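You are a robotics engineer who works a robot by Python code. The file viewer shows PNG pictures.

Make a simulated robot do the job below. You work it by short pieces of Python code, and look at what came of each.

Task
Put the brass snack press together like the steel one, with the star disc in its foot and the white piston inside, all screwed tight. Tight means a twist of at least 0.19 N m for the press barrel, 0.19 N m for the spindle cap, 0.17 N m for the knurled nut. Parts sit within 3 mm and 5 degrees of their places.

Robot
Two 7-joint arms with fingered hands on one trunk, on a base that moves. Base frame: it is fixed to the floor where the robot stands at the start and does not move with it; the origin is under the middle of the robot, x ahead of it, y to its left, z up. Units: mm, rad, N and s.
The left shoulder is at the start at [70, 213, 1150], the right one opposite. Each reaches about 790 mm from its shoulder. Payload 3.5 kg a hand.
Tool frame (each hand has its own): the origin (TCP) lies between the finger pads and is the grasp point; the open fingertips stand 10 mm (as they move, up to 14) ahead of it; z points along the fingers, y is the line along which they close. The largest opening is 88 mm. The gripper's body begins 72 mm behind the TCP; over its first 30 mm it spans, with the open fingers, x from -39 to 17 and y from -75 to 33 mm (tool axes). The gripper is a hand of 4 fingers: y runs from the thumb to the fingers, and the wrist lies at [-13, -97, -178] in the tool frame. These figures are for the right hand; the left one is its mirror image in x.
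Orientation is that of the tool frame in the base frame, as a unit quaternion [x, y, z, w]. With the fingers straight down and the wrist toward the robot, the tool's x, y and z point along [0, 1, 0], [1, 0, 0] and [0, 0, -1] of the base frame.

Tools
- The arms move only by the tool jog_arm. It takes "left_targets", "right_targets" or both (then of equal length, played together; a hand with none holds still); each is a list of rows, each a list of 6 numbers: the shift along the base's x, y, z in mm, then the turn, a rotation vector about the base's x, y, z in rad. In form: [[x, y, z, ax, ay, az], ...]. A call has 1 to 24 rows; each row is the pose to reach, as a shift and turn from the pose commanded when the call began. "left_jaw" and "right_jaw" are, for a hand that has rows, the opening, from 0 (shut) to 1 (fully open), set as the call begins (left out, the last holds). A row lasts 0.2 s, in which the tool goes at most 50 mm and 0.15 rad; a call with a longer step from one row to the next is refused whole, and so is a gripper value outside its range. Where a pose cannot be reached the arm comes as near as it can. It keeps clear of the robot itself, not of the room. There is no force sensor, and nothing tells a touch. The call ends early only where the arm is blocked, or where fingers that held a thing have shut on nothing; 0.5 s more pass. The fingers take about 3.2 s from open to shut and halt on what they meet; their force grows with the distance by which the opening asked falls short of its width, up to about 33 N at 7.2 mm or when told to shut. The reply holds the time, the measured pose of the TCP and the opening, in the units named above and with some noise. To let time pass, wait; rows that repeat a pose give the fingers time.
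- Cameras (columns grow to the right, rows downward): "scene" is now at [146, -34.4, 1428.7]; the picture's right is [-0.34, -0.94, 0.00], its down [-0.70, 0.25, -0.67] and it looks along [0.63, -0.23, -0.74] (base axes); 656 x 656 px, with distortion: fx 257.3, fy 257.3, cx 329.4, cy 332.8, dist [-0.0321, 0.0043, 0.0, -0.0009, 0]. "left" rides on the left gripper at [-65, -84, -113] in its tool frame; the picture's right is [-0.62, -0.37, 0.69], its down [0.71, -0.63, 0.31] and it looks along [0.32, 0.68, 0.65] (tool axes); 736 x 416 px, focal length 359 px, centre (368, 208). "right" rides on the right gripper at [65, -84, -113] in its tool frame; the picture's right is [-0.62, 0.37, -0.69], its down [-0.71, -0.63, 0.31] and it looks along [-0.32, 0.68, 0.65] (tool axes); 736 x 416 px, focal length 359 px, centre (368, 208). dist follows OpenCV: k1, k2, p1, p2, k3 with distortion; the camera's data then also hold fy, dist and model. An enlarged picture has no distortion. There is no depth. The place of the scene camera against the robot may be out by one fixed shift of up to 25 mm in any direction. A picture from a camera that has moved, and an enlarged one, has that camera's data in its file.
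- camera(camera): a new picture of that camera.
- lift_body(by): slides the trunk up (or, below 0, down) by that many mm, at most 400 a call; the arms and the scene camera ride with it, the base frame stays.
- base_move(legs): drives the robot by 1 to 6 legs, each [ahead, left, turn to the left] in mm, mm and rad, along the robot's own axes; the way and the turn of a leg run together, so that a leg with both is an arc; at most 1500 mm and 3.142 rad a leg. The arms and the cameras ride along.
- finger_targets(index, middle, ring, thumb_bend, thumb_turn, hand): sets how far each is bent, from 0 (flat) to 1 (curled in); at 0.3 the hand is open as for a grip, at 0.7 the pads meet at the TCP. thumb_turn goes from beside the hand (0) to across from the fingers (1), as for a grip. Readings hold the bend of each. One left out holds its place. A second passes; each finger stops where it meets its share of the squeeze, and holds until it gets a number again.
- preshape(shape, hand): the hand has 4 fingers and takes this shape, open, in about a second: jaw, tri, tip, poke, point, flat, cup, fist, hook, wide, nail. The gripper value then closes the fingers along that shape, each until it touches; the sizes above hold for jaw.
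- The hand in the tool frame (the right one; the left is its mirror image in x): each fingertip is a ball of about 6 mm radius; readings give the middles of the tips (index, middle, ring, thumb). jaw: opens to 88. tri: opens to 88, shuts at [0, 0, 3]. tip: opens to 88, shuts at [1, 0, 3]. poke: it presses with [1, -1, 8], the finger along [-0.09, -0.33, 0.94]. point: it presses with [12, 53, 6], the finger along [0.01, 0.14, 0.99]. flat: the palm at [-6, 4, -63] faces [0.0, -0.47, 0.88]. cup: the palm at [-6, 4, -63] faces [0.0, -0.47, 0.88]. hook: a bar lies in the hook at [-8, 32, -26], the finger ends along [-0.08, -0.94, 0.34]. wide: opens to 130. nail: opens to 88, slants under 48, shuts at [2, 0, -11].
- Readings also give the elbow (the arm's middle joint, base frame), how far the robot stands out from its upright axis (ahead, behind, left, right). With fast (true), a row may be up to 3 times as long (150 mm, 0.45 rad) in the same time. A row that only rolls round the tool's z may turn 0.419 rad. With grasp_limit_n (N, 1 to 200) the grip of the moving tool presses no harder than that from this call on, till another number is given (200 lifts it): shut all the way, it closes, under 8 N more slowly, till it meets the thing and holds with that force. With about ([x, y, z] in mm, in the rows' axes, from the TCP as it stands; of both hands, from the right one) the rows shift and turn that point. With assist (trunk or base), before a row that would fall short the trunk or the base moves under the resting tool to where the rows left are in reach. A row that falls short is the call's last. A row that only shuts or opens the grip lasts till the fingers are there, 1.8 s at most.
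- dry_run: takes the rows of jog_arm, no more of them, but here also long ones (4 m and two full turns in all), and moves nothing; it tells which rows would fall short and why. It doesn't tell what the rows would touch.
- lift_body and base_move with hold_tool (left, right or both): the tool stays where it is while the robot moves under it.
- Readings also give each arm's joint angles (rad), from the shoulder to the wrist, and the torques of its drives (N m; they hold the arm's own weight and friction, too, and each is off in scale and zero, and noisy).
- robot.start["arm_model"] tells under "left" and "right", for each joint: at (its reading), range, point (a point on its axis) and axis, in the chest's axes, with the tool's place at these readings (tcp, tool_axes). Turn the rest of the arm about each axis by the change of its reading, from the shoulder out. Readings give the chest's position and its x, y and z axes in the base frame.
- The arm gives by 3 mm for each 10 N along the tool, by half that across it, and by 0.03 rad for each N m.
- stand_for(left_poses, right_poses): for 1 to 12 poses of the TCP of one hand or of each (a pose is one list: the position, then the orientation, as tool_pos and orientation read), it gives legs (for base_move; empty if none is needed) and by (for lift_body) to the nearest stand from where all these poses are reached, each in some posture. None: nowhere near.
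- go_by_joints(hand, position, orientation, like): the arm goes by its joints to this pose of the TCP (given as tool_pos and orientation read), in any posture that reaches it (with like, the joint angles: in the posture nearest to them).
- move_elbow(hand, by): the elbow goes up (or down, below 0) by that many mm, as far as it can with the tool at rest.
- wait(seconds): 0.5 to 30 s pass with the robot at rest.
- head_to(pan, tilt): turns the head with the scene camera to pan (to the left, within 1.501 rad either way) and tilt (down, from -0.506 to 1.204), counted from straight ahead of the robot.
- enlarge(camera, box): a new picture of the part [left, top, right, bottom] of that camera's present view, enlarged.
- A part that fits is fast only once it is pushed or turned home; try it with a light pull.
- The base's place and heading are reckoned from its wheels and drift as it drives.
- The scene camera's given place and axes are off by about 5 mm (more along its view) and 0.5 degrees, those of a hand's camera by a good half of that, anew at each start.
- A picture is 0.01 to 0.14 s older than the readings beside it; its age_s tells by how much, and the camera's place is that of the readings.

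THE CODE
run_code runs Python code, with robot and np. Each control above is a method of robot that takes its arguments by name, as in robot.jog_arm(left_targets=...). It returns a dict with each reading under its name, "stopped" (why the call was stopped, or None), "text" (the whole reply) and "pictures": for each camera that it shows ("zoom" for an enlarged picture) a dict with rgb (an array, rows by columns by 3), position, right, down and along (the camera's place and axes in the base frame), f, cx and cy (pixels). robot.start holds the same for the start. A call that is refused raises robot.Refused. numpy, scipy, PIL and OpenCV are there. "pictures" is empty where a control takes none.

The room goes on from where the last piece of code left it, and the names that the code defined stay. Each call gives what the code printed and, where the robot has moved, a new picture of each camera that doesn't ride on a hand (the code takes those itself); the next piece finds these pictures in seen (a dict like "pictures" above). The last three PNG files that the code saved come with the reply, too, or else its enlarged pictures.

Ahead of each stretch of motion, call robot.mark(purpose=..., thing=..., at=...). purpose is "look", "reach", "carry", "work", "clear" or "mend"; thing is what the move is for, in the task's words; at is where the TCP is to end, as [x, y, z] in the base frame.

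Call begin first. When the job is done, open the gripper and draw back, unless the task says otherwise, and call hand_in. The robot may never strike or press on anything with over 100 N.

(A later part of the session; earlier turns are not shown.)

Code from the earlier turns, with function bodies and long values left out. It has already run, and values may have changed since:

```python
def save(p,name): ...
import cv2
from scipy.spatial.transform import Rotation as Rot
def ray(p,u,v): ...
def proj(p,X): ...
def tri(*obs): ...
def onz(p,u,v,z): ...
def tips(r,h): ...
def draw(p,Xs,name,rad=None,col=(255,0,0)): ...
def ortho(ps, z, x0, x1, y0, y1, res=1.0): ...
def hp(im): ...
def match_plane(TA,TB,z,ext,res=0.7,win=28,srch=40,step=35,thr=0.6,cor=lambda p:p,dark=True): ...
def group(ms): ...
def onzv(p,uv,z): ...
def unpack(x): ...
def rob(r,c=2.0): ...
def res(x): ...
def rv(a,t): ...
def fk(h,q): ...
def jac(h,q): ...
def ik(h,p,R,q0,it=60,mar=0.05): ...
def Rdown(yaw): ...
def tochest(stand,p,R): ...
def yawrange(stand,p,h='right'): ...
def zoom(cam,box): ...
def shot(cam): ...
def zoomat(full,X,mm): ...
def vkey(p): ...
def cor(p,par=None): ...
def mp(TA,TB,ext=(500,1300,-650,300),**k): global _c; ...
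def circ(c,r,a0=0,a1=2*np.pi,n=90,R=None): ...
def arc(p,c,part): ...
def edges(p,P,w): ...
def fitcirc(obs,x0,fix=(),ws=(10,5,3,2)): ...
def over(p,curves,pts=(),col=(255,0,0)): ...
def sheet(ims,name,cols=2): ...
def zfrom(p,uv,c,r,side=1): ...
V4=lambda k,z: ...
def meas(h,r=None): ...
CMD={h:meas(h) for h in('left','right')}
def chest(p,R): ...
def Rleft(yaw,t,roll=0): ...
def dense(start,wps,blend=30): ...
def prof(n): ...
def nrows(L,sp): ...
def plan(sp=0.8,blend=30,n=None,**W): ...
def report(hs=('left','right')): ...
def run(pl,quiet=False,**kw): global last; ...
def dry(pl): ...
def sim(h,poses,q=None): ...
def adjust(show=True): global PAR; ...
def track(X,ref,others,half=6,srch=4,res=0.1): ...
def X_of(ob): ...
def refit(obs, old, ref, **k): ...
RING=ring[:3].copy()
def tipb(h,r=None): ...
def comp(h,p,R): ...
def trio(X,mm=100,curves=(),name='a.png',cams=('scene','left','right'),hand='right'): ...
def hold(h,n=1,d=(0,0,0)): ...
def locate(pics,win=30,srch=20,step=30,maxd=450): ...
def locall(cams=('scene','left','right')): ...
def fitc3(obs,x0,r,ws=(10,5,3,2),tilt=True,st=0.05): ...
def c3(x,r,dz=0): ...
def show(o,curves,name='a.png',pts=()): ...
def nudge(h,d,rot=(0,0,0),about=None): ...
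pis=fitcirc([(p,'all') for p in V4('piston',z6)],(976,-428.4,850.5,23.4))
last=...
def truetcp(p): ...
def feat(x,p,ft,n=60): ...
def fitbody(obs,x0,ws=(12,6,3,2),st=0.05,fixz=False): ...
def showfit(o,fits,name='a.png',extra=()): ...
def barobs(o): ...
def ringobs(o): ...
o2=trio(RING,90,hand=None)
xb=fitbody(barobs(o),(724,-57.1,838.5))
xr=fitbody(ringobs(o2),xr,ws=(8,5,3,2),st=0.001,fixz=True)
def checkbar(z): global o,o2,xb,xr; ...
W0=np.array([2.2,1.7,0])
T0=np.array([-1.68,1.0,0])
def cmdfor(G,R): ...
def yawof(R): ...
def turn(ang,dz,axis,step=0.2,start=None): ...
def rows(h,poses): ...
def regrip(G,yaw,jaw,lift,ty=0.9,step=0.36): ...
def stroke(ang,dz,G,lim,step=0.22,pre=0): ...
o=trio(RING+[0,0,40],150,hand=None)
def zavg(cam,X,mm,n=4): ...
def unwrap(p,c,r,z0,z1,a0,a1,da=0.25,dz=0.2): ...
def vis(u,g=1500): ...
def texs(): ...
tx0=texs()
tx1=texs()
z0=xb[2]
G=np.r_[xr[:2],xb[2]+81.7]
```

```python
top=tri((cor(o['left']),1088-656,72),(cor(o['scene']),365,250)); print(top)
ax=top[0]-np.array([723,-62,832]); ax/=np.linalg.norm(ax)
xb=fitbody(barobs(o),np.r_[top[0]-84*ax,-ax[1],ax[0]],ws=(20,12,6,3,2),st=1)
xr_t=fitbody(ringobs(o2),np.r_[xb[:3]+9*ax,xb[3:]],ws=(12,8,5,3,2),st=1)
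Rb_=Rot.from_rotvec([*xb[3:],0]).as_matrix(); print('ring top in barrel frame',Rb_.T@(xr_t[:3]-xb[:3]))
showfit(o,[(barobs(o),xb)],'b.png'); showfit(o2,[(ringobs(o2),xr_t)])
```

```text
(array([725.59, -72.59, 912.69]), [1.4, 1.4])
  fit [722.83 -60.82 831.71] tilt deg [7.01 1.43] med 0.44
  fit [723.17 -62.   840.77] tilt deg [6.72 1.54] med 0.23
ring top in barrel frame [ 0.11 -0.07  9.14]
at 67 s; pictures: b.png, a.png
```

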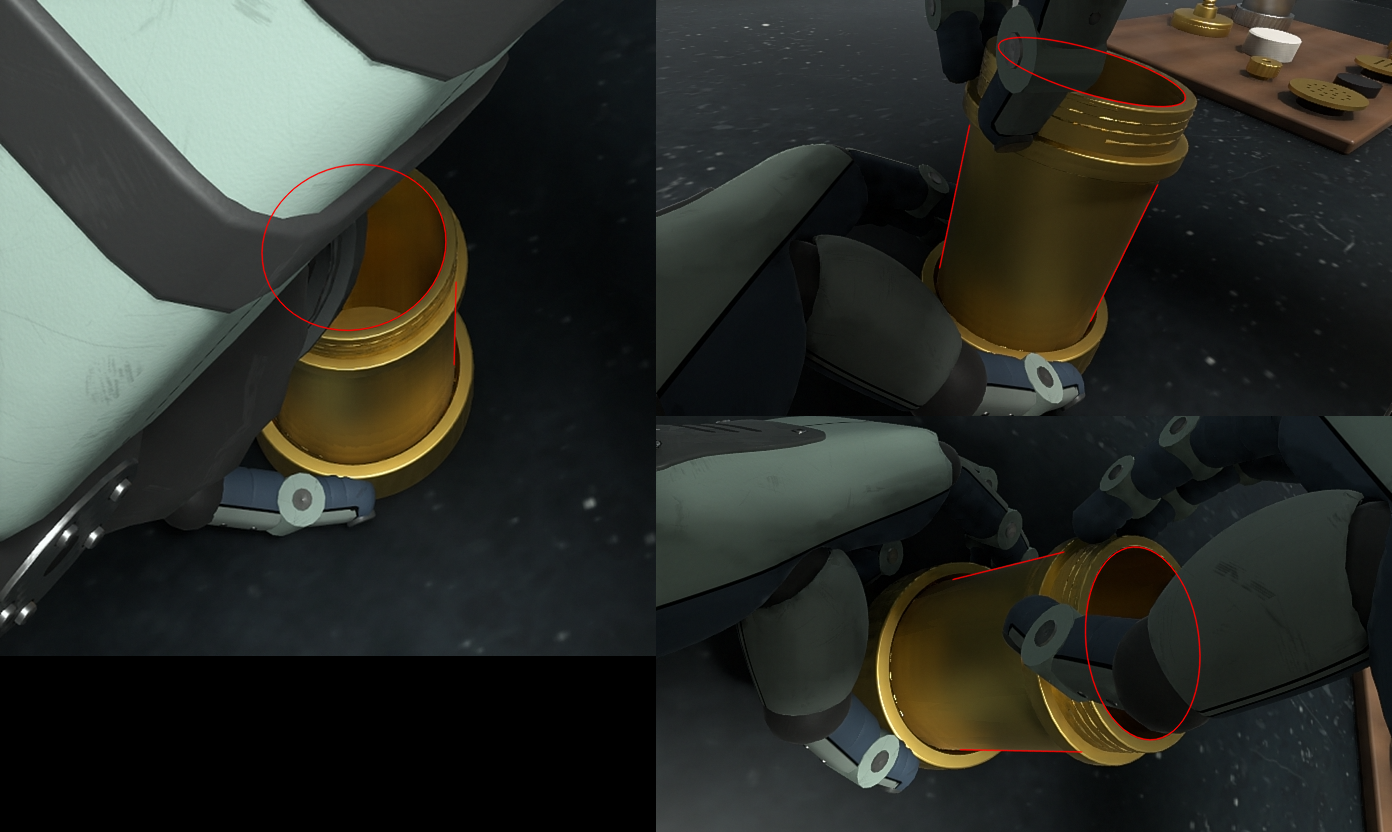

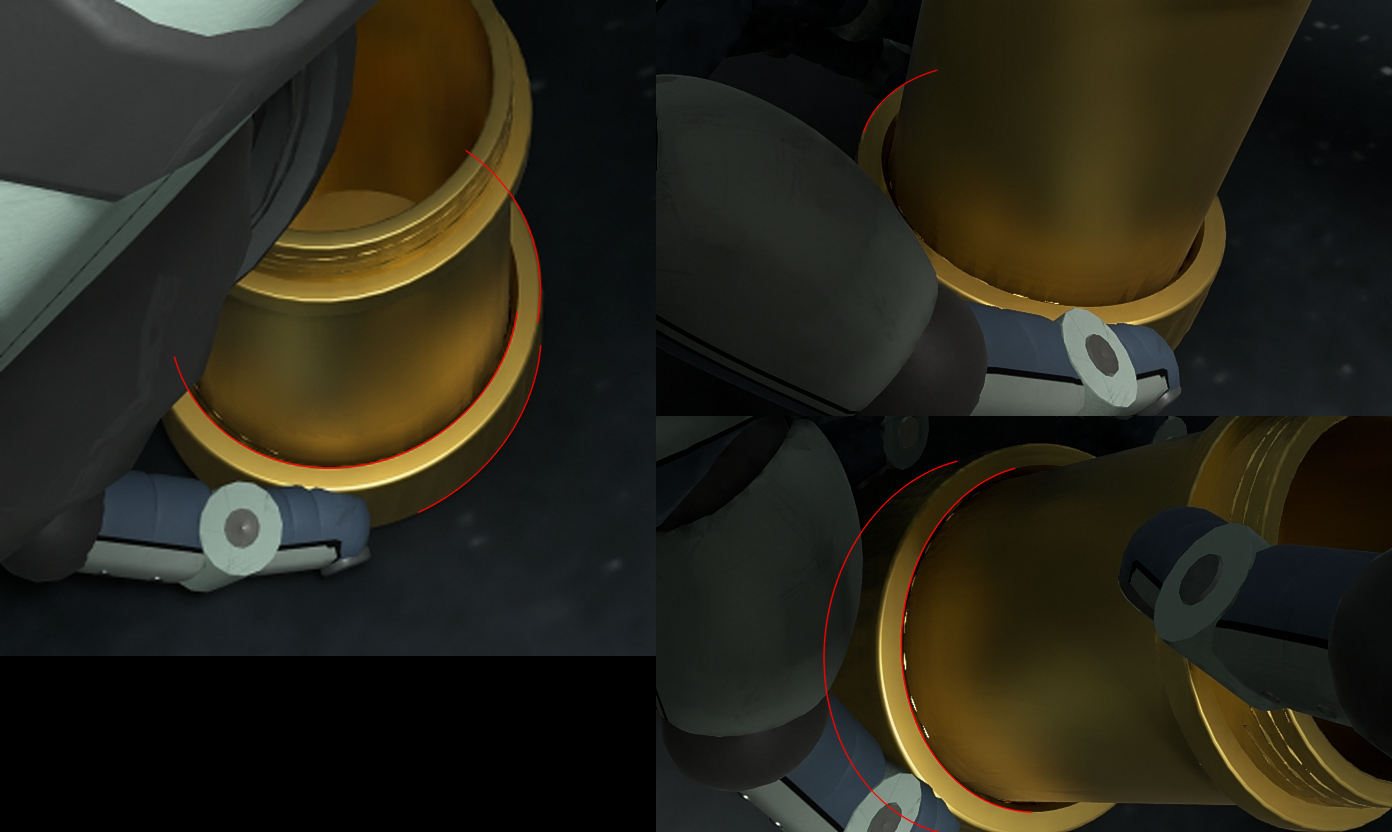

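```python
def wrench(h,dtau,at=None,q=None):
    p,R,J,Ps=jac(h,np.array(last[h+'_joint angles'] if q is None else q)); J=J.copy(); J[:3]/=1000
    w=1/np.array([0.4,0.3,0.2,0.25,0.1,0.07,0.03]); x=np.linalg.lstsq(J.T*w[:,None],np.array(dtau)*w,rcond=None)[0]
    A=np.array(last['chest axes']).T; F,M=A@x[:3],A@x[3:]
    if at is not None: M=M+np.cross((meas(h)[0]+W0-at)/1000,F)
    return F,M   # what the hand exerts
print(wrench('right',np.array(last['right_joint torques'])-[8,3.2,2,-1.8,0.15,0.05,0.1],xb[:3]+Rb_[:,2]*80))
print(wrench('left',np.array(last['left_joint torques'])-[11.8,0.4,3.5,2.2,-1.2,-0.1,0.04],xb[:3]))
robot.mark(purpose='mend',thing='press barrel',at=[float(v) for v in CMD['right'][0]+[0,0,5]])
r=run(hold('right',2,(0,0,5)),right_jaw=0.72)
report(['left']); xr=np.r_[724.3,-57.2,836.6,0,0]; checkbar(827.5)
```

```text
(array([ -1.37, -11.95,  -6.14]), array([-0.16,  0.44,  0.03]))
(array([ 4.55,  6.49, -5.96]), array([-0.23,  0.65, -0.61]))
right t 68.0 pos [721.1 -57.  912. ] err [-0.87  0.21  0.24] rot err mrad [-1.41  1.41  2.83] w 63.1 bend [0.41, 0.41, 0.95, 0.42, 0.99]
   tips [[7.3, 36.6, 2.7], [-8.3, 37.7, 3.4], [-21.0, -6.0, -46.6], [-0.3, -38.8, 2.1]]
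   q [2.251, -0.23, 0.97, 2.039, 1.148, 0.094, 0.908] tau [9.42, 3.87, 2.05, -2.52, 0.81, 0.24, 0.04]
left t 68.0 pos [719.2 -57.7 832.5] err [ 0.53 -0.28  0.45] rot err mrad [-3.73 -7.21 -2.58] w 57.5 bend [0.4, 0.42, 1.0, 0.49, 0.99]
   tips [[-6.1, 37.1, 4.9], [6.9, 35.8, 2.7], [20.9, -2.7, -55.1], [-0.5, -34.1, 2.9]]
   q [1.56, 0.613, 0.628, 1.969, -0.51, 0.257, -0.67] tau [12.11, 1.76, 3.34, 0.41, -1.15, 0.38, 0.13]
scene 175 corr [ 0.52  0.78 -0.7  -0.03  0.41  0.43] world [-1.05 -0.51 -0.  ] med 0.019123841579005388
left 64 corr [ 0.1  -0.98  0.19 -2.33  0.93 -0.96] world [ 0.71 -0.25  0.66] med 0.01657063339678948
right 98 corr [ 0.5  -0.6   1.26 -0.28  3.04  1.66] world [ 1.43 -0.29 -0.29] med 0.021814105588211914
  fit [722.98 -58.65 827.89] tilt deg [-0.03  0.  ] med 0.52
  fit [723.02 -58.8  836.6 ] tilt deg [-0.01 -0.03] med 0.48
true tcp [723.63 -55.73 912.63]
at 68 s; pictures: scene, b.png, a.png
```

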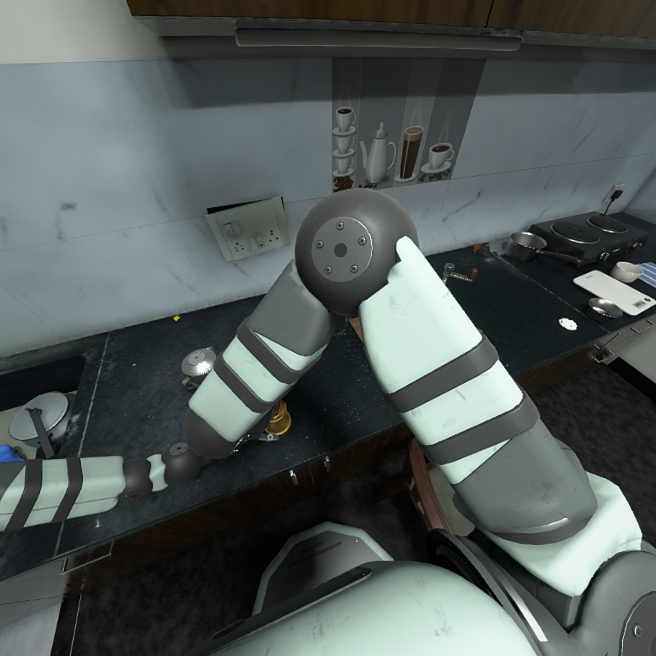

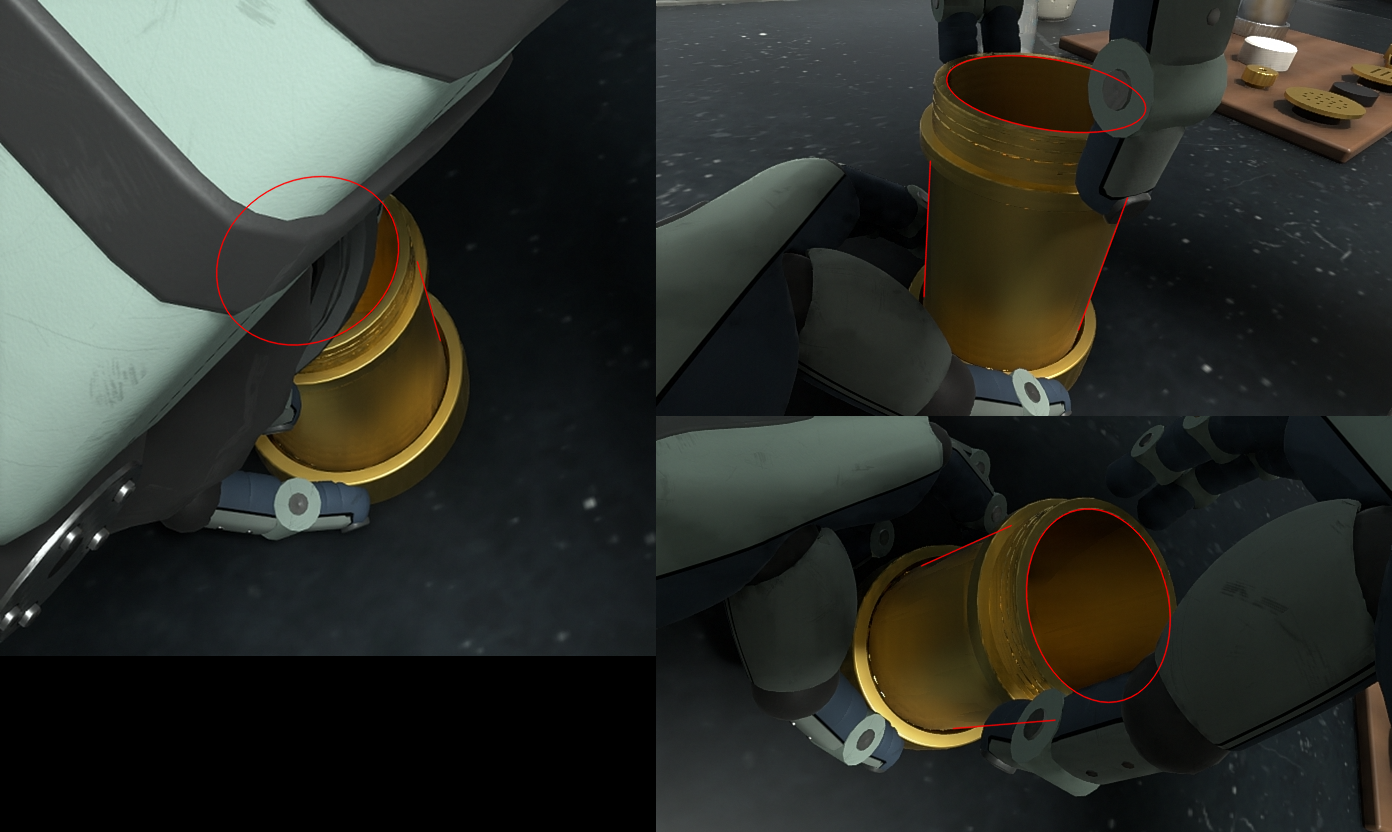

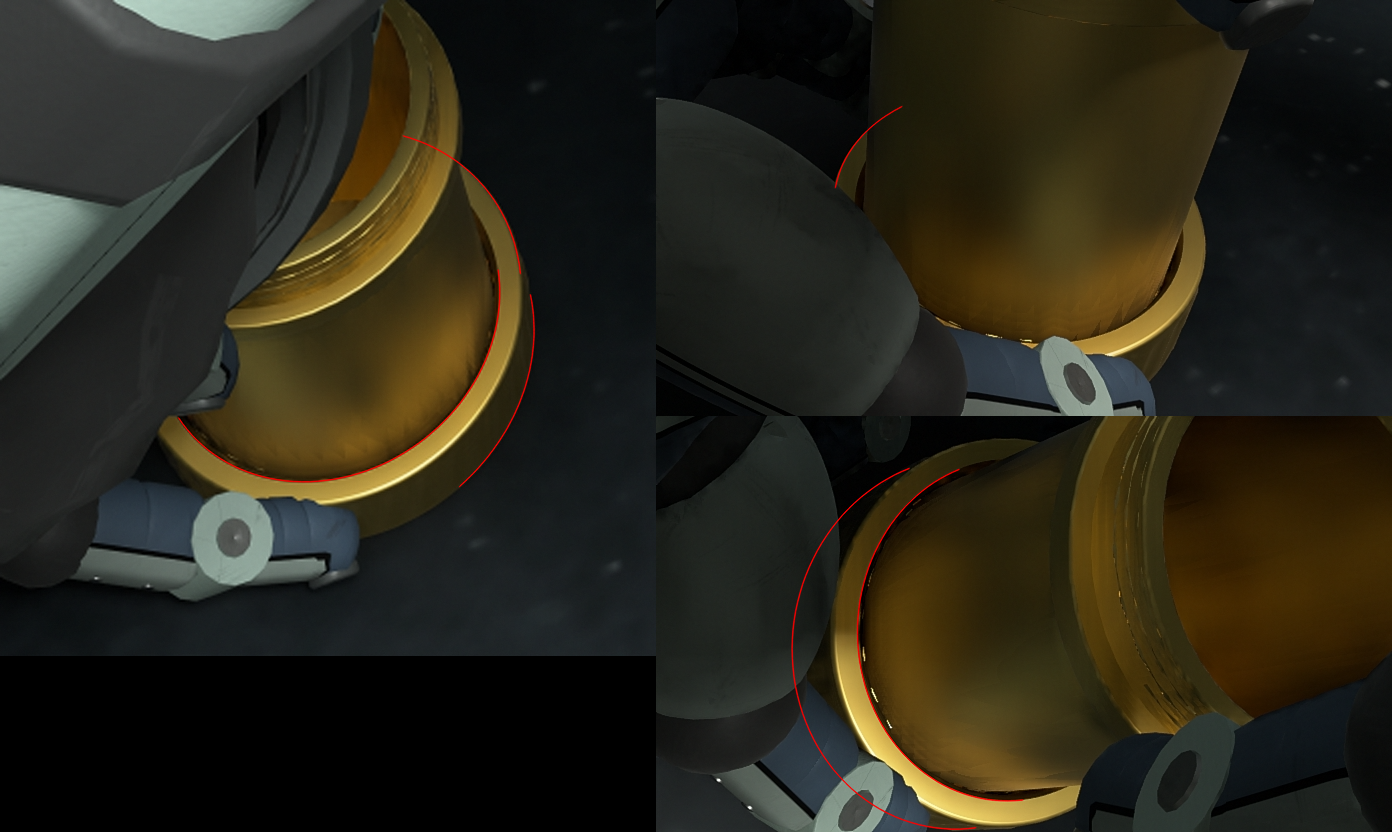

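```python
a=robot.camera(camera='left'); print(a.keys())
for i in range(3):
    a=robot.dry_run(right_targets=[[0,0,0,0,0,0]]); print(a.get('right_joint torques'),a.get('left_joint torques'),a.get('right_orientation'),a.get('time'))
dry({'right':turn(-0.35,0,xr[:3]-W0,0.1)})
p,R,J,Ps=jac('right',np.array(last['right_joint angles'])); print(J)
p,R,J,Ps=jac('left',np.array(last['left_joint angles'])); print(J)
```

```text
dict_keys(['stopped', 'text', 'taken', 'pictures'])
None None None None
None None None None
None None None None
every row is in reach
right fingertips at the last pose, as now bent (base frame): [[761.0, -64.0, 910.0], [756.0, -78.0, 910.0], [711.0, -75.0, 960.0], [687.0, -44.0, 911.0]]
[[ 235.02  159.06 -179.53 -284.28  122.97  148.7    19.1 ]
 [   0.28 -123.53  392.79 -180.57 -221.79  115.95   24.8 ]
 [ 350.38  129.43   74.73 -137.77  104.47   68.03    7.63]
 [   0.      0.63    0.76   -0.62   -0.77    0.39    0.57]
 [  -1.     -0.      0.23    0.55   -0.57   -0.79   -0.2 ]
 [   0.     -0.78    0.61    0.56   -0.3     0.48   -0.8 ]]
[[ 314.36  220.18  182.33 -410.74 -115.86  173.34    6.13]
 [   0.28  351.41 -254.5  -192.99   76.62   88.18  -12.59]
 [ 348.9    -2.08  381.1   112.22 -236.29  -57.14   28.95]
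 [   0.      0.01   -0.82   -0.47    0.88    0.42   -0.44]
 [  -1.      0.     -0.58    0.66    0.34   -0.25    0.79]
 [   0.      1.      0.01   -0.58   -0.32    0.87    0.43]]
at 68 s; pictures: scene
```

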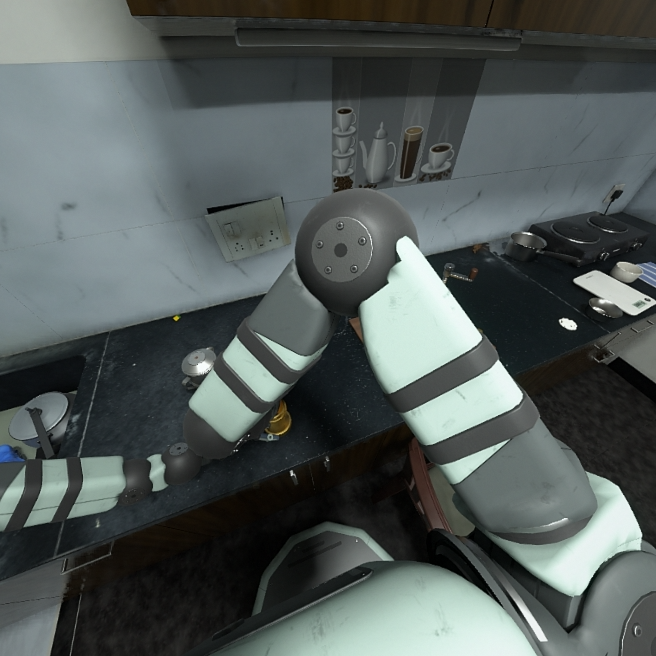

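```python
tauR0=np.array(last['right_joint torques']); tauL0=np.array(last['left_joint torques'])
robot.mark(purpose='work',thing='press barrel',at=[722,-60,910])
s0=nudge('right',(0,-2.8,-2.0))
r=run({'right':[s0,s0]+turn(-np.radians(9),-0.5,xr[:3]-W0,0.07,start=s0)},right_jaw=0,grasp_limit_n=20)
report(['left']); 
print(wrench('right',np.array(last['right_joint torques'])-tauR0,xb[:3]+[0,0,80]))
print(wrench('left',np.array(last['left_joint torques'])-tauL0,xb[:3]))
checkbar(827.8)
```

```text
right t 69.7 pos [722.7 -58.1 911. ] err [0.66 2.1  1.74] rot err mrad [-2.6   3.04  4.19] w 42.8 bend [0.5, 0.48, 0.99, 0.53, 1.0]
   tips [[8.6, 28.8, 3.1], [-6.8, 30.4, 3.3], [-20.8, -5.9, -51.1], [-1.2, -30.0, 1.5]]
   q [2.236, -0.271, 0.974, 1.979, 1.201, -0.002, 1.021] tau [10.13, 5.35, 1.09, -1.63, 1.27, -0.12, 0.07]
left t 69.7 pos [719.9 -57.1 833.9] err [1.23 0.32 1.85] rot err mrad [-3.12 -5.31 -5.18] w 55.3 bend [0.4, 0.42, 1.0, 0.53, 1.0]
   tips [[-7.0, 36.8, 5.0], [7.0, 38.3, 3.8], [20.9, -2.7, -55.1], [1.3, -33.1, 2.1]]
   q [1.564, 0.611, 0.628, 1.967, -0.506, 0.253, -0.665] tau [12.32, 1.76, 2.7, 0.32, -0.84, 0.35, 0.1]
(array([ 1.  , -7.18,  3.55]), array([1.13, 0.76, 0.48]))
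(array([-0.3 ,  1.05,  0.11]), array([ 0.12,  0.23, -0.19]))
scene 183 corr [ 0.38  0.82 -0.57  0.02  0.39  0.42] world [-1.   -0.36 -0.12] med 0.017455408959924614
left 69 corr [-2.15  0.1  -0.14 -1.47  1.03  1.92] world [ 0.48  2.09 -0.22] med 0.021845177800620567
right 104 corr [-0.28 -1.44  0.07 -0.8   2.73  0.49] world [1.02 1.04 0.19] med 0.019365445316781256
  fit [723.52 -57.77 828.23] tilt deg [ 0.36 -0.02] med 0.55
  fit [723.75 -57.85 836.6 ] tilt deg [ 0.05 -0.01] med 0.49
true tcp [724.17 -57.5  910.62]
at 70 s; pictures: scene, b.png, a.png
```

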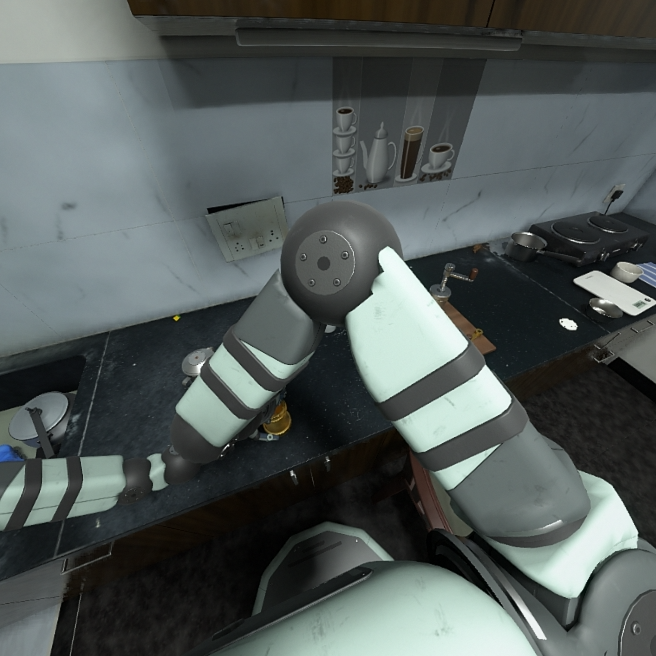

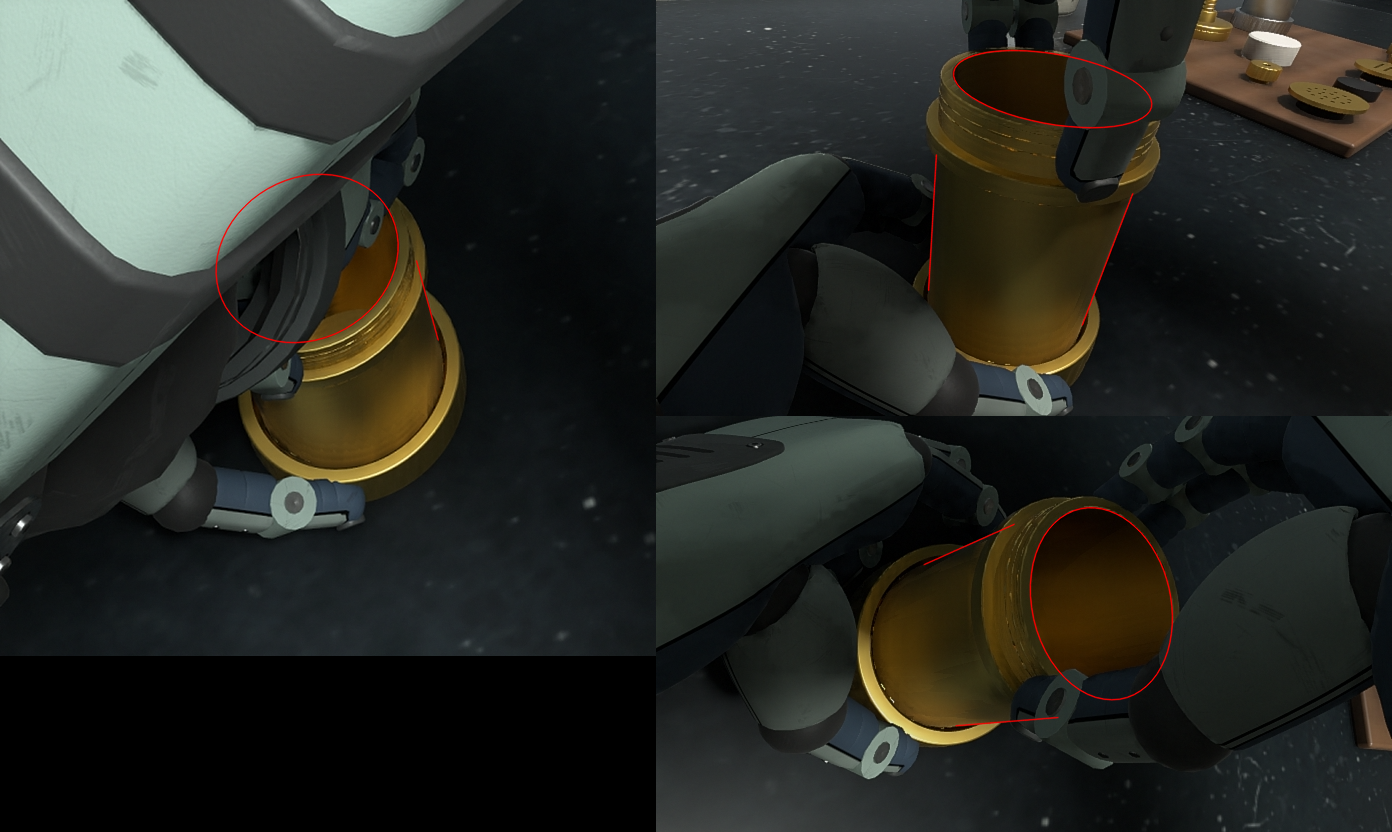

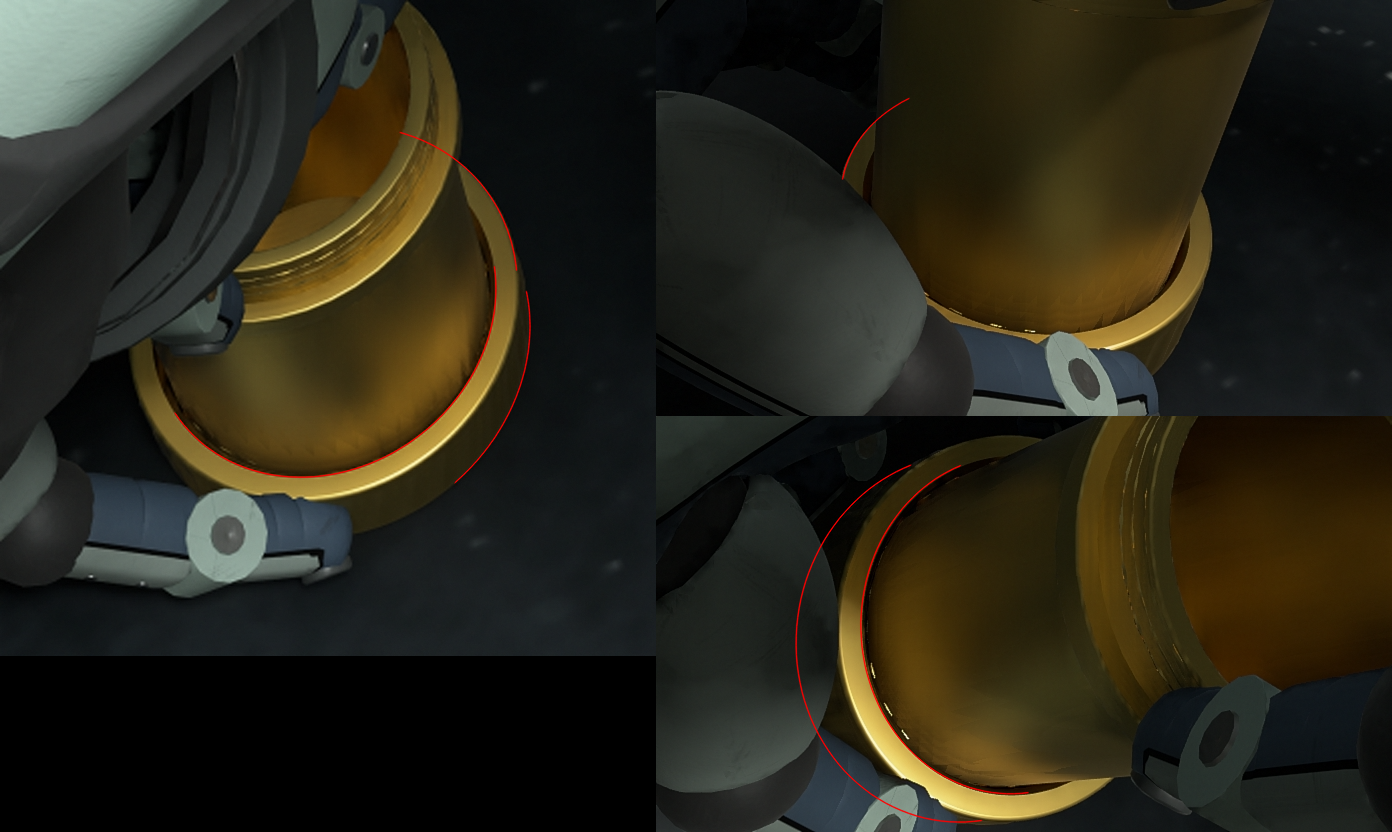

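```python
p0,R0_=CMD['right']; Rp_=Rdown(np.radians(60)); PIS=pis[0]
W1=np.array([2.0,1.5,-0.7])
def cmdB(G,R): return np.array(G,float)-W1-R@T0,R
g=cmdB((PIS[0],PIS[1],853),Rp_)[0]
pl=plan(sp=0.85,blend=40,right=[(p0+[0,0,40],R0_),(g+[-8,10,70],Rp_),(g,Rp_)])
pl['right']=[(p0+[0,0,1],R0_)]*2+pl['right']
print(len(pl['right'])); d=dry(pl)
if 'every row is in reach' in d['text']:
    robot.mark(purpose='reach',thing='white piston',at=[float(v) for v in g-[0,0,3]])
    r=run(pl,right_jaw=0.72); ob=trio(PIS[:3],110,hand=None); locall(); tt=truetcp(ob['right']); print(tt,PIS); show(ob,[PIS],pts=[tt])
```

```text
17
every row is in reach
right fingertips at the last pose, as now bent (base frame): [[980.0, -401.0, 852.0], [994.0, -407.0, 852.0], [988.0, -445.0, 906.0], [960.0, -457.0, 853.0]]
right t 74.1 pos [ 973.7 -430.6  853.4] err [ 1.37 -0.67 -0.3 ] rot err mrad [ 1.93 -0.52  4.07] w 64.6 bend [0.41, 0.41, 0.95, 0.41, 0.99]
   tips [[8.1, 37.5, 2.2], [-6.7, 37.3, 4.8], [-21.2, -5.5, -45.3], [-0.4, -39.7, 3.1]]
   q [1.997, 1.025, 0.436, 1.222, 0.164, -0.646, -1.667] tau [11.37, -4.04, 3.51, -2.64, -0.55, 0.0, 0.01]
scene 570 corr [ 0.43  0.91 -0.68  0.13  0.42  0.44] world [-1.13 -0.42 -0.1 ] med 0.018307869322442934
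left 70 corr [-0.15  0.09 -0.42  0.7   1.67 -0.58] world [-0.32  0.28  0.18] med 0.020681068776438487
right too few 0
[ 972.62 -426.21  854.42] [ 976.29 -428.41  850.55   23.34]
at 74 s; pictures: scene, a.png
```

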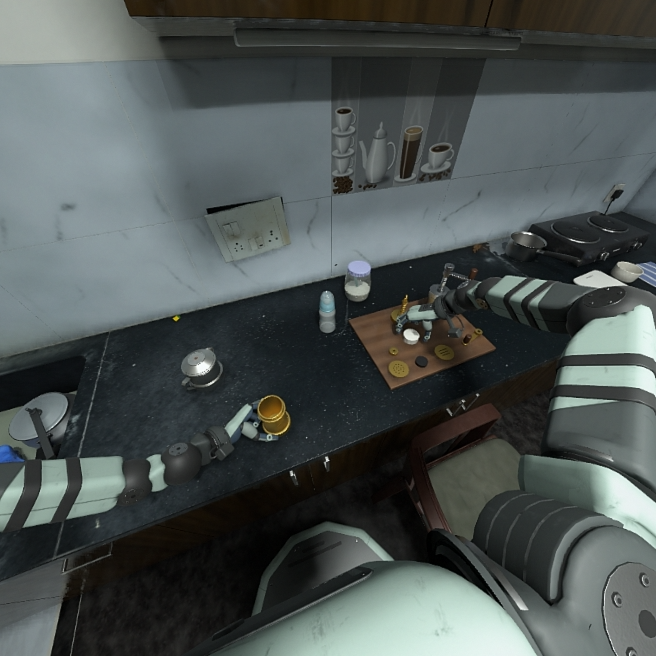

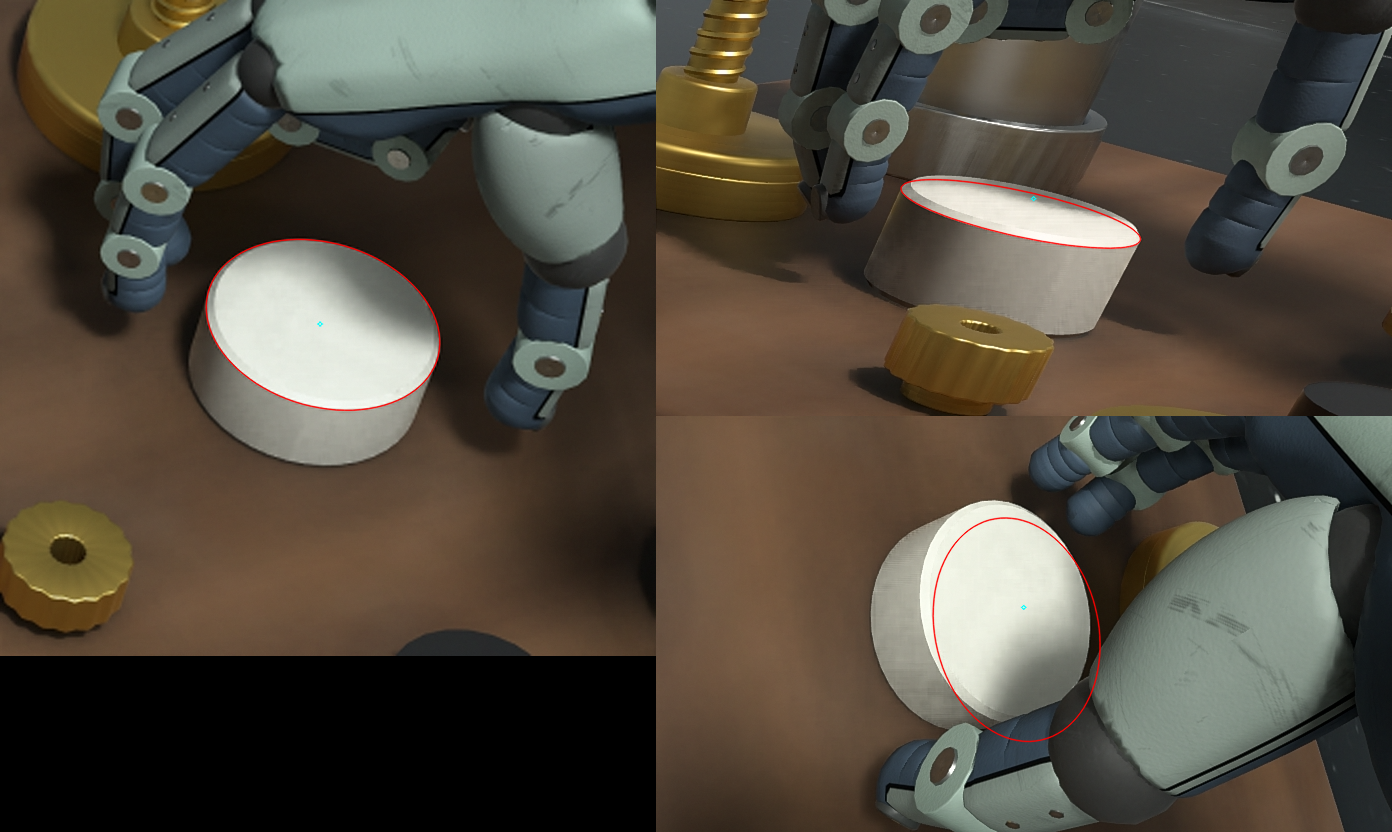

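```python
pobs=lambda p:[(p,('c',0,23.34,'all')),(p,('c',-17.6,23.3,'near'))]
xp=fitbody(pobs(ob['right']),PIS[:3]+[-3,2,0],ws=(15,8,4,2),st=0.002)
d=xp[:3]-tt+meas('right')[1][:,1]*0.9; print(d)
d[2]=-3.5 if abs(d[2]+3.5)>2 else d[2]-0.3
if np.hypot(*d[:2])<5:
    r=run(hold('right',2,d),right_jaw=0,grasp_limit_n=9)
    ob=trio(PIS[:3],110,hand=None)
    o=trio(RING+[0,0,40],150,hand=None,name='b.png')
```

```text
fit [ 972.75 -425.37  850.81] tilt deg [ 0.03 -0.03] med 0.23
[ 0.57  1.62 -3.61]
right t 75.0 pos [ 973.4 -428.3  849.5] err [ 0.49  0.01 -0.29] rot err mrad [ 1.93 -0.52  4.07] w 47.0 bend [0.49, 0.49, 0.95, 0.47, 1.0]
   tips [[7.5, 29.2, 2.5], [-7.2, 27.5, 3.5], [-21.2, -5.5, -45.3], [-0.6, -31.2, 3.5]]
   q [1.981, 1.019, 0.442, 1.218, 0.155, -0.639, -1.662] tau [11.47, -4.38, 3.7, -2.68, -0.63, -0.04, 0.01]
at 75 s; pictures: scene, a.png, b.png
```

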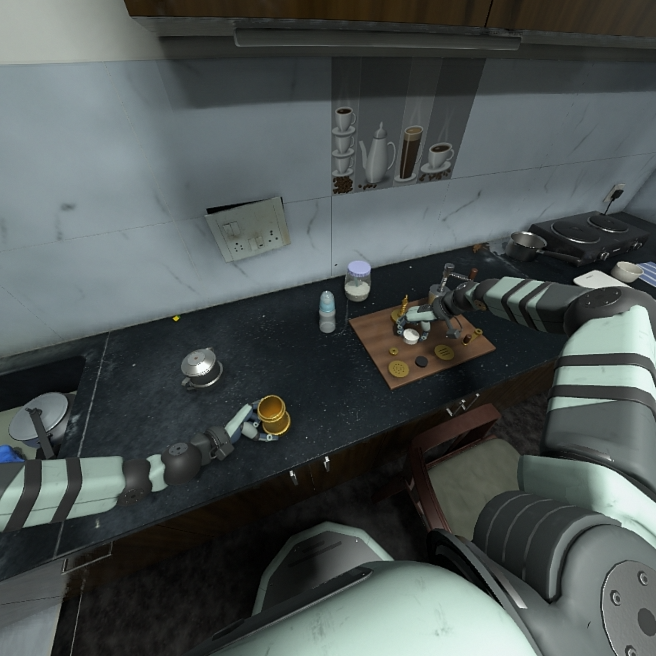

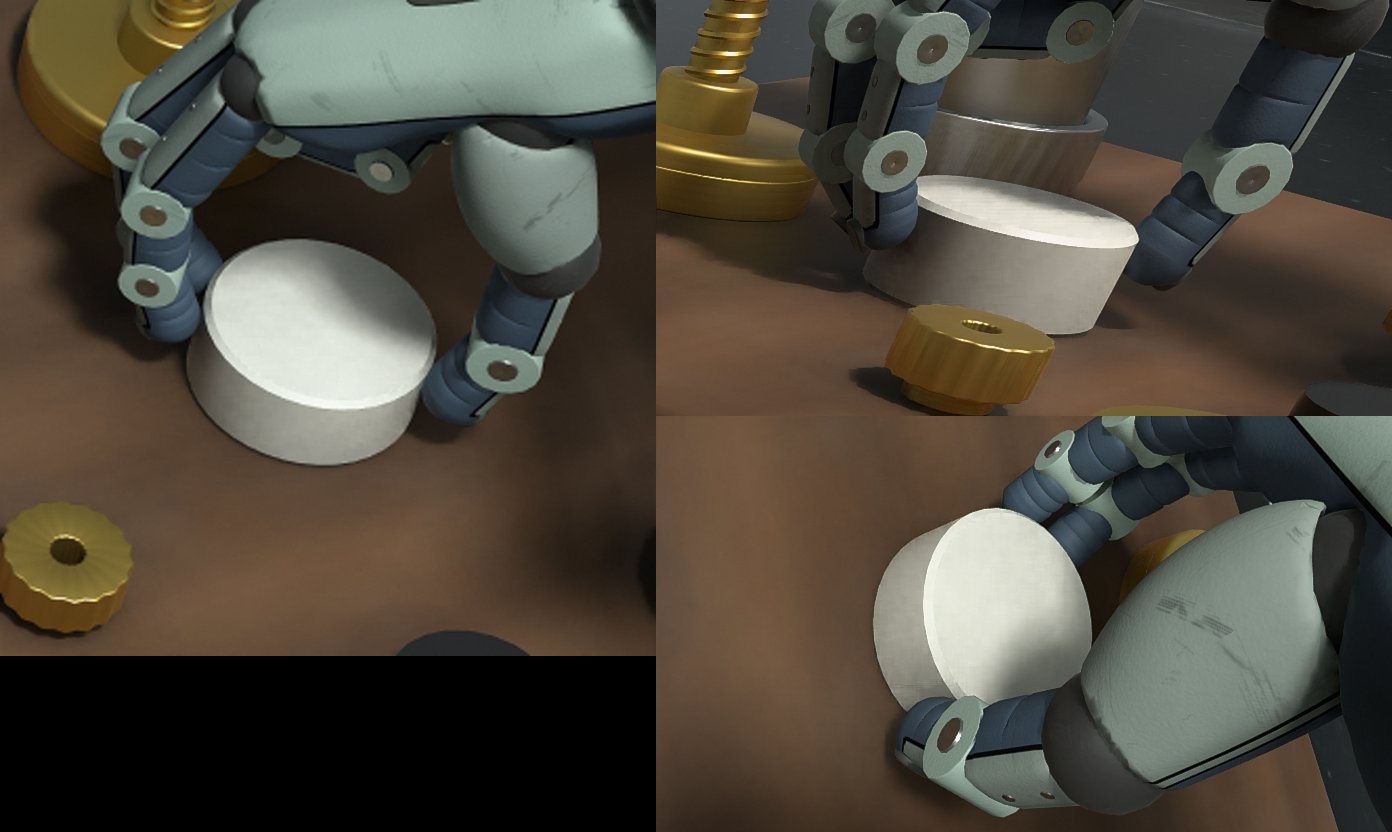

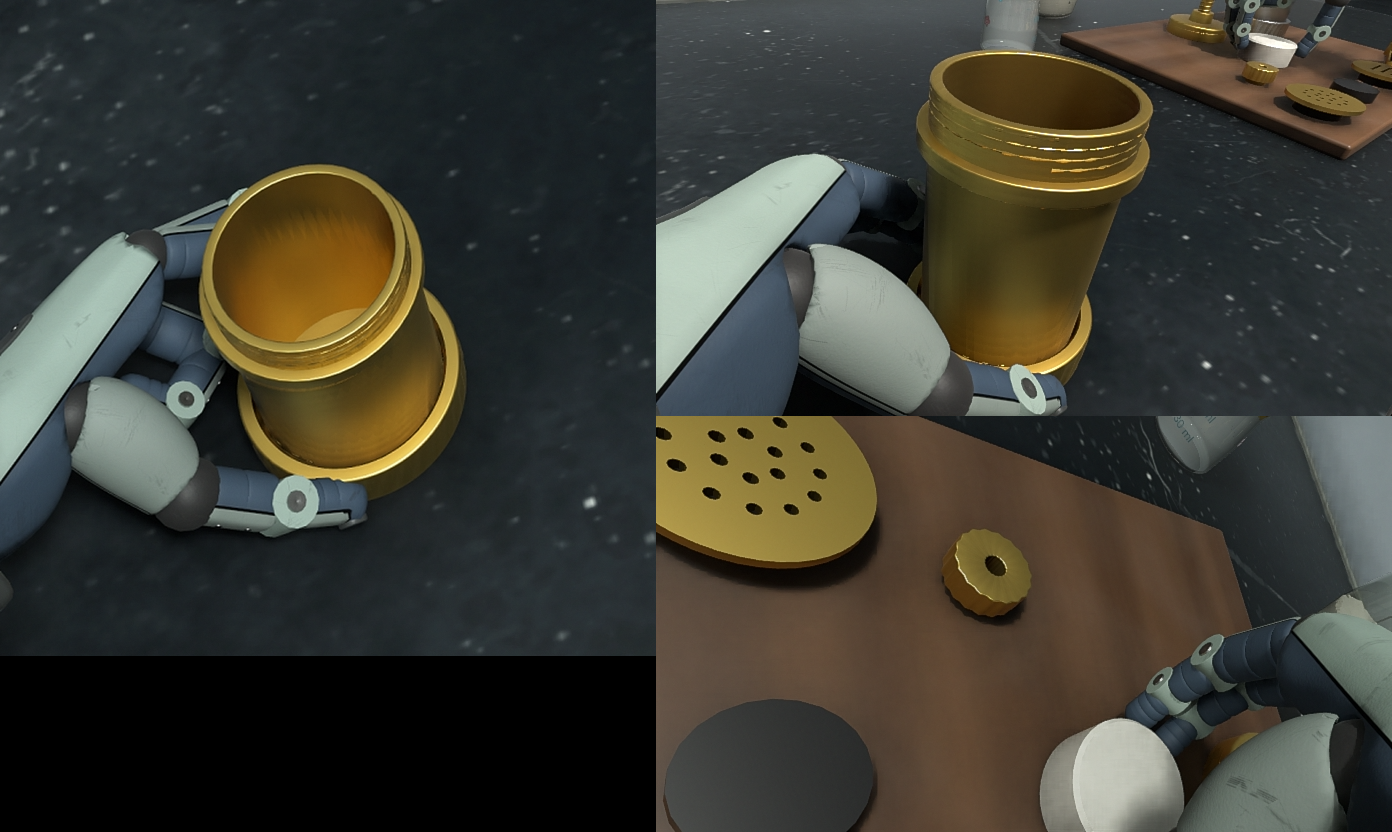

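```python
locall(['scene','left']); bo_=[x for x in barobs(o) if x[0] is not o['right']]; xb=fitbody(bo_,(724,-57.5,828)); 
p0,R0_=CMD['right']; Rq=Rdown(np.radians(95)); g=cmdfor(np.r_[xb[:2],933.5]+Rq[:,1]*0.9,Rq)[0]
pl=plan(sp=0.85,blend=40,right=[(p0+[0,0,55],R0_),(g+[8,-10,35],Rq),(g,Rq)])
d=dry(pl)
if 'every row is in reach' in d['text']:
    robot.mark(purpose='carry',thing='white piston',at=[float(v) for v in g-[0,0,9]])
    r=run(pl)
    def checkpis(z):
        global o,xp,xb
        o=trio(np.r_[xb[:2],912],95,hand=None); locall()
        po=[(o[c],ft) for c in('scene','left','right') for ft in (('c',17.6,23.34,'all'),('c',0,23.3,'near'))]
        bo=[(o[c],ft) for c in('scene','left','right') for ft in (('c',84,24,'near'),('s',30,62,26.95,1),('s',30,62,26.95,-1))]
        xp=fitbody(po,(xb[0],xb[1],z),ws=(15,8,4,2)); xb=fitbody(bo,xb,ws=(4,2),st=0.002)
        showfit(o,[(po,xp),(bo,xb)]); print(truetcp(o['right']))
    checkpis(916.5)
```

```text
scene 570 corr [ 0.41  0.9  -0.63  0.16  0.45  0.47] world [-1.1  -0.4  -0.13] med 0.018134204978652386
left 70 corr [-0.29  0.03 -0.44  0.58  1.75 -0.6 ] world [-0.26  0.4   0.23] med 0.020316790789749982
  fit [723.7  -57.5  827.73] tilt deg [0.07 0.23] med 0.3
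every row is in reach
right fingertips at the last pose, as now bent (base frame): [[711.0, -33.0, 931.0], [726.0, -32.0, 930.0], [742.0, -63.0, 980.0], [723.0, -89.0, 931.0]]
right t 79.1 pos [718.4 -60.1 933.4] err [-1.44 -0.65 -0.1 ] rot err mrad [5.99 0.26 2.76] w 39.5 bend [0.53, 0.53, 1.0, 0.52, 1.0]
   tips [[8.7, 24.2, 2.5], [-7.5, 24.6, 3.2], [-21.3, -4.2, -55.0], [0.3, -28.1, 2.2]]
   q [2.173, 0.44, 0.815, 2.054, 0.276, -0.115, -1.272] tau [12.09, 0.45, 4.15, -1.97, -0.82, 0.15, -0.01]
scene 337 corr [ 0.34  0.76 -0.66 -0.03  0.39  0.34] world [-1.01 -0.32 -0.02] med 0.013379926561946613
left 67 corr [-1.25  0.2  -0.31  0.06  2.03 -1.58] world [ 0.01  1.3  -0.09] med 0.015620768106692011
right 16 corr [ 1.38  2.75  1.24 -2.02  5.49  0.05] world [ 3.25 -0.09 -0.69] med 0.0207299566883673
  fit [722.59 -57.54 917.4 ] tilt deg [0.34 0.08] med 0.43
  fit [723.82 -57.54 827.88] tilt deg [ 0.08 -0.03] med 0.38
[721.81 -56.41 934.81]
at 79 s; pictures: scene, a.png
```

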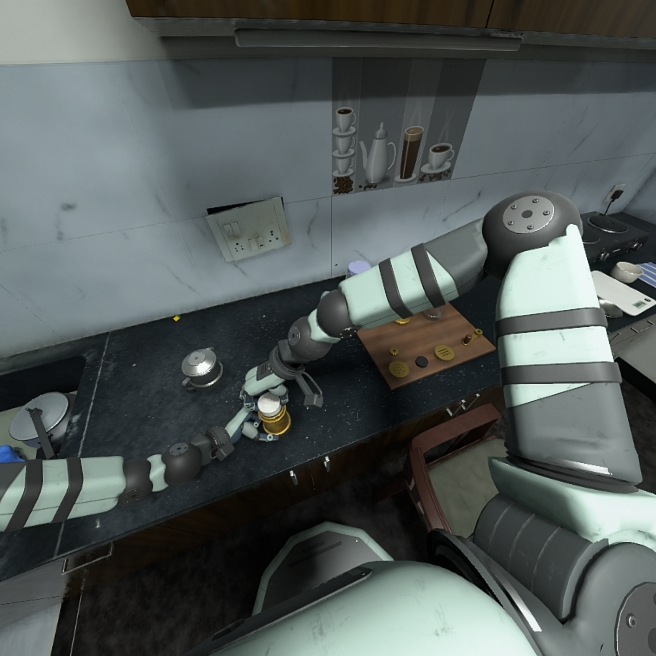

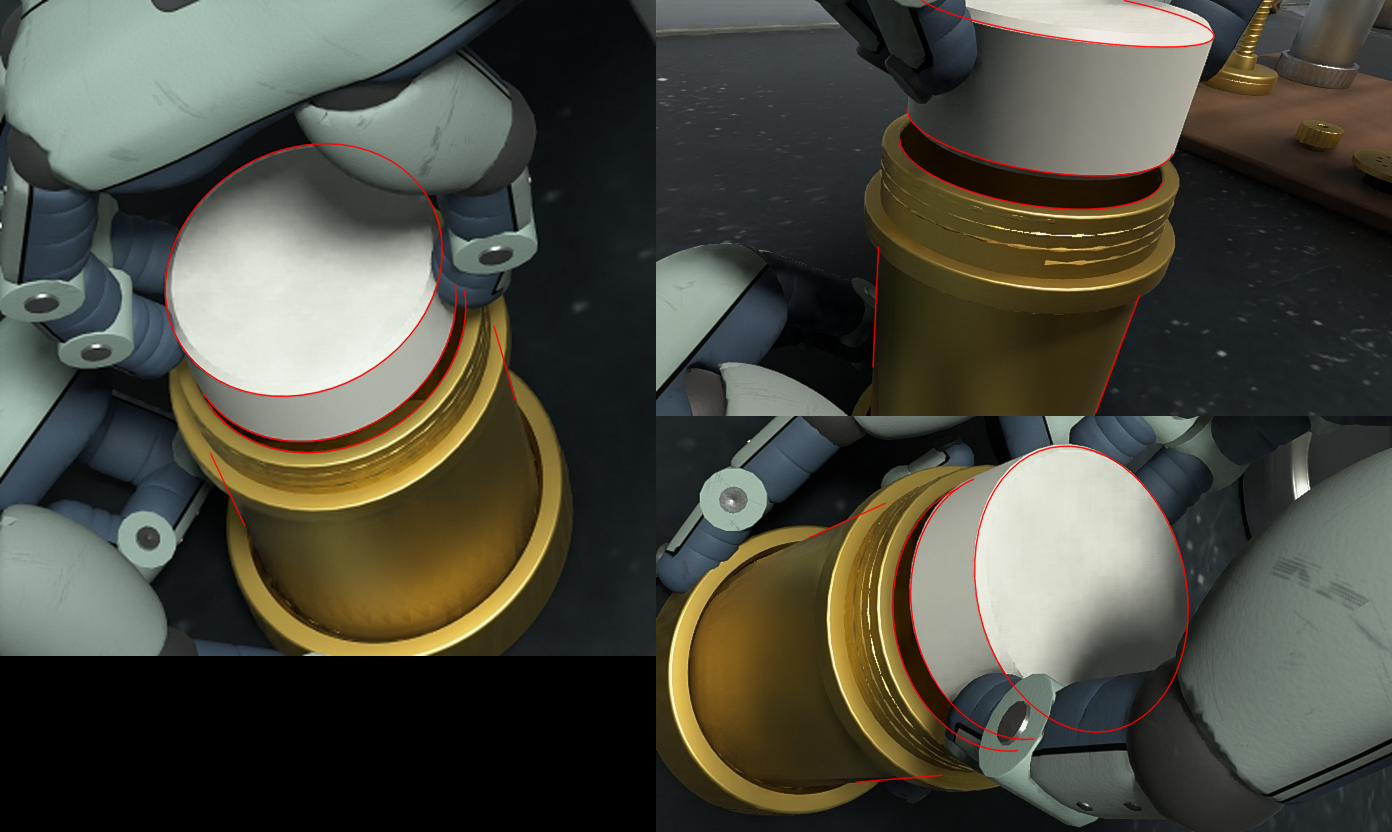

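```python
r=run(plan(n=2,right=[nudge('right',(0.9,-0.2,-3.6))]))
checkpis(913.8)
```

```text
right t 79.9 pos [721.8 -58.8 929.7] err [ 1.06  0.85 -0.2 ] rot err mrad [4.   0.17 2.76] w 39.5 bend [0.53, 0.53, 1.0, 0.52, 1.0]
   tips [[8.7, 24.2, 2.5], [-7.5, 24.6, 3.2], [-21.3, -4.2, -55.0], [0.3, -28.1, 2.2]]
   q [2.162, 0.436, 0.81, 2.047, 0.271, -0.113, -1.281] tau [12.27, 0.58, 4.18, -1.9, -0.75, 0.13, -0.01]
scene 337 corr [ 0.32  0.78 -0.71  0.04  0.58  0.36] world [-1.06 -0.31  0.01] med 0.017671930512176096
left 68 corr [-1.25  0.17 -0.35 -0.06  2.   -1.58] world [ 0.01  1.31 -0.04] med 0.020256782880856725
right 18 corr [ 1.48  1.64  1.27  0.11  5.04 -0.31] world [ 2.46  0.6  -0.3 ] med 0.023342306824159016
  fit [724.35 -57.59 913.29] tilt deg [0.26 0.34] med 0.26
  fit [723.86 -57.55 827.91] tilt deg [ 0.06 -0.07] med 0.46
[723.87 -56.37 930.58]
at 80 s; pictures: scene, a.png
```

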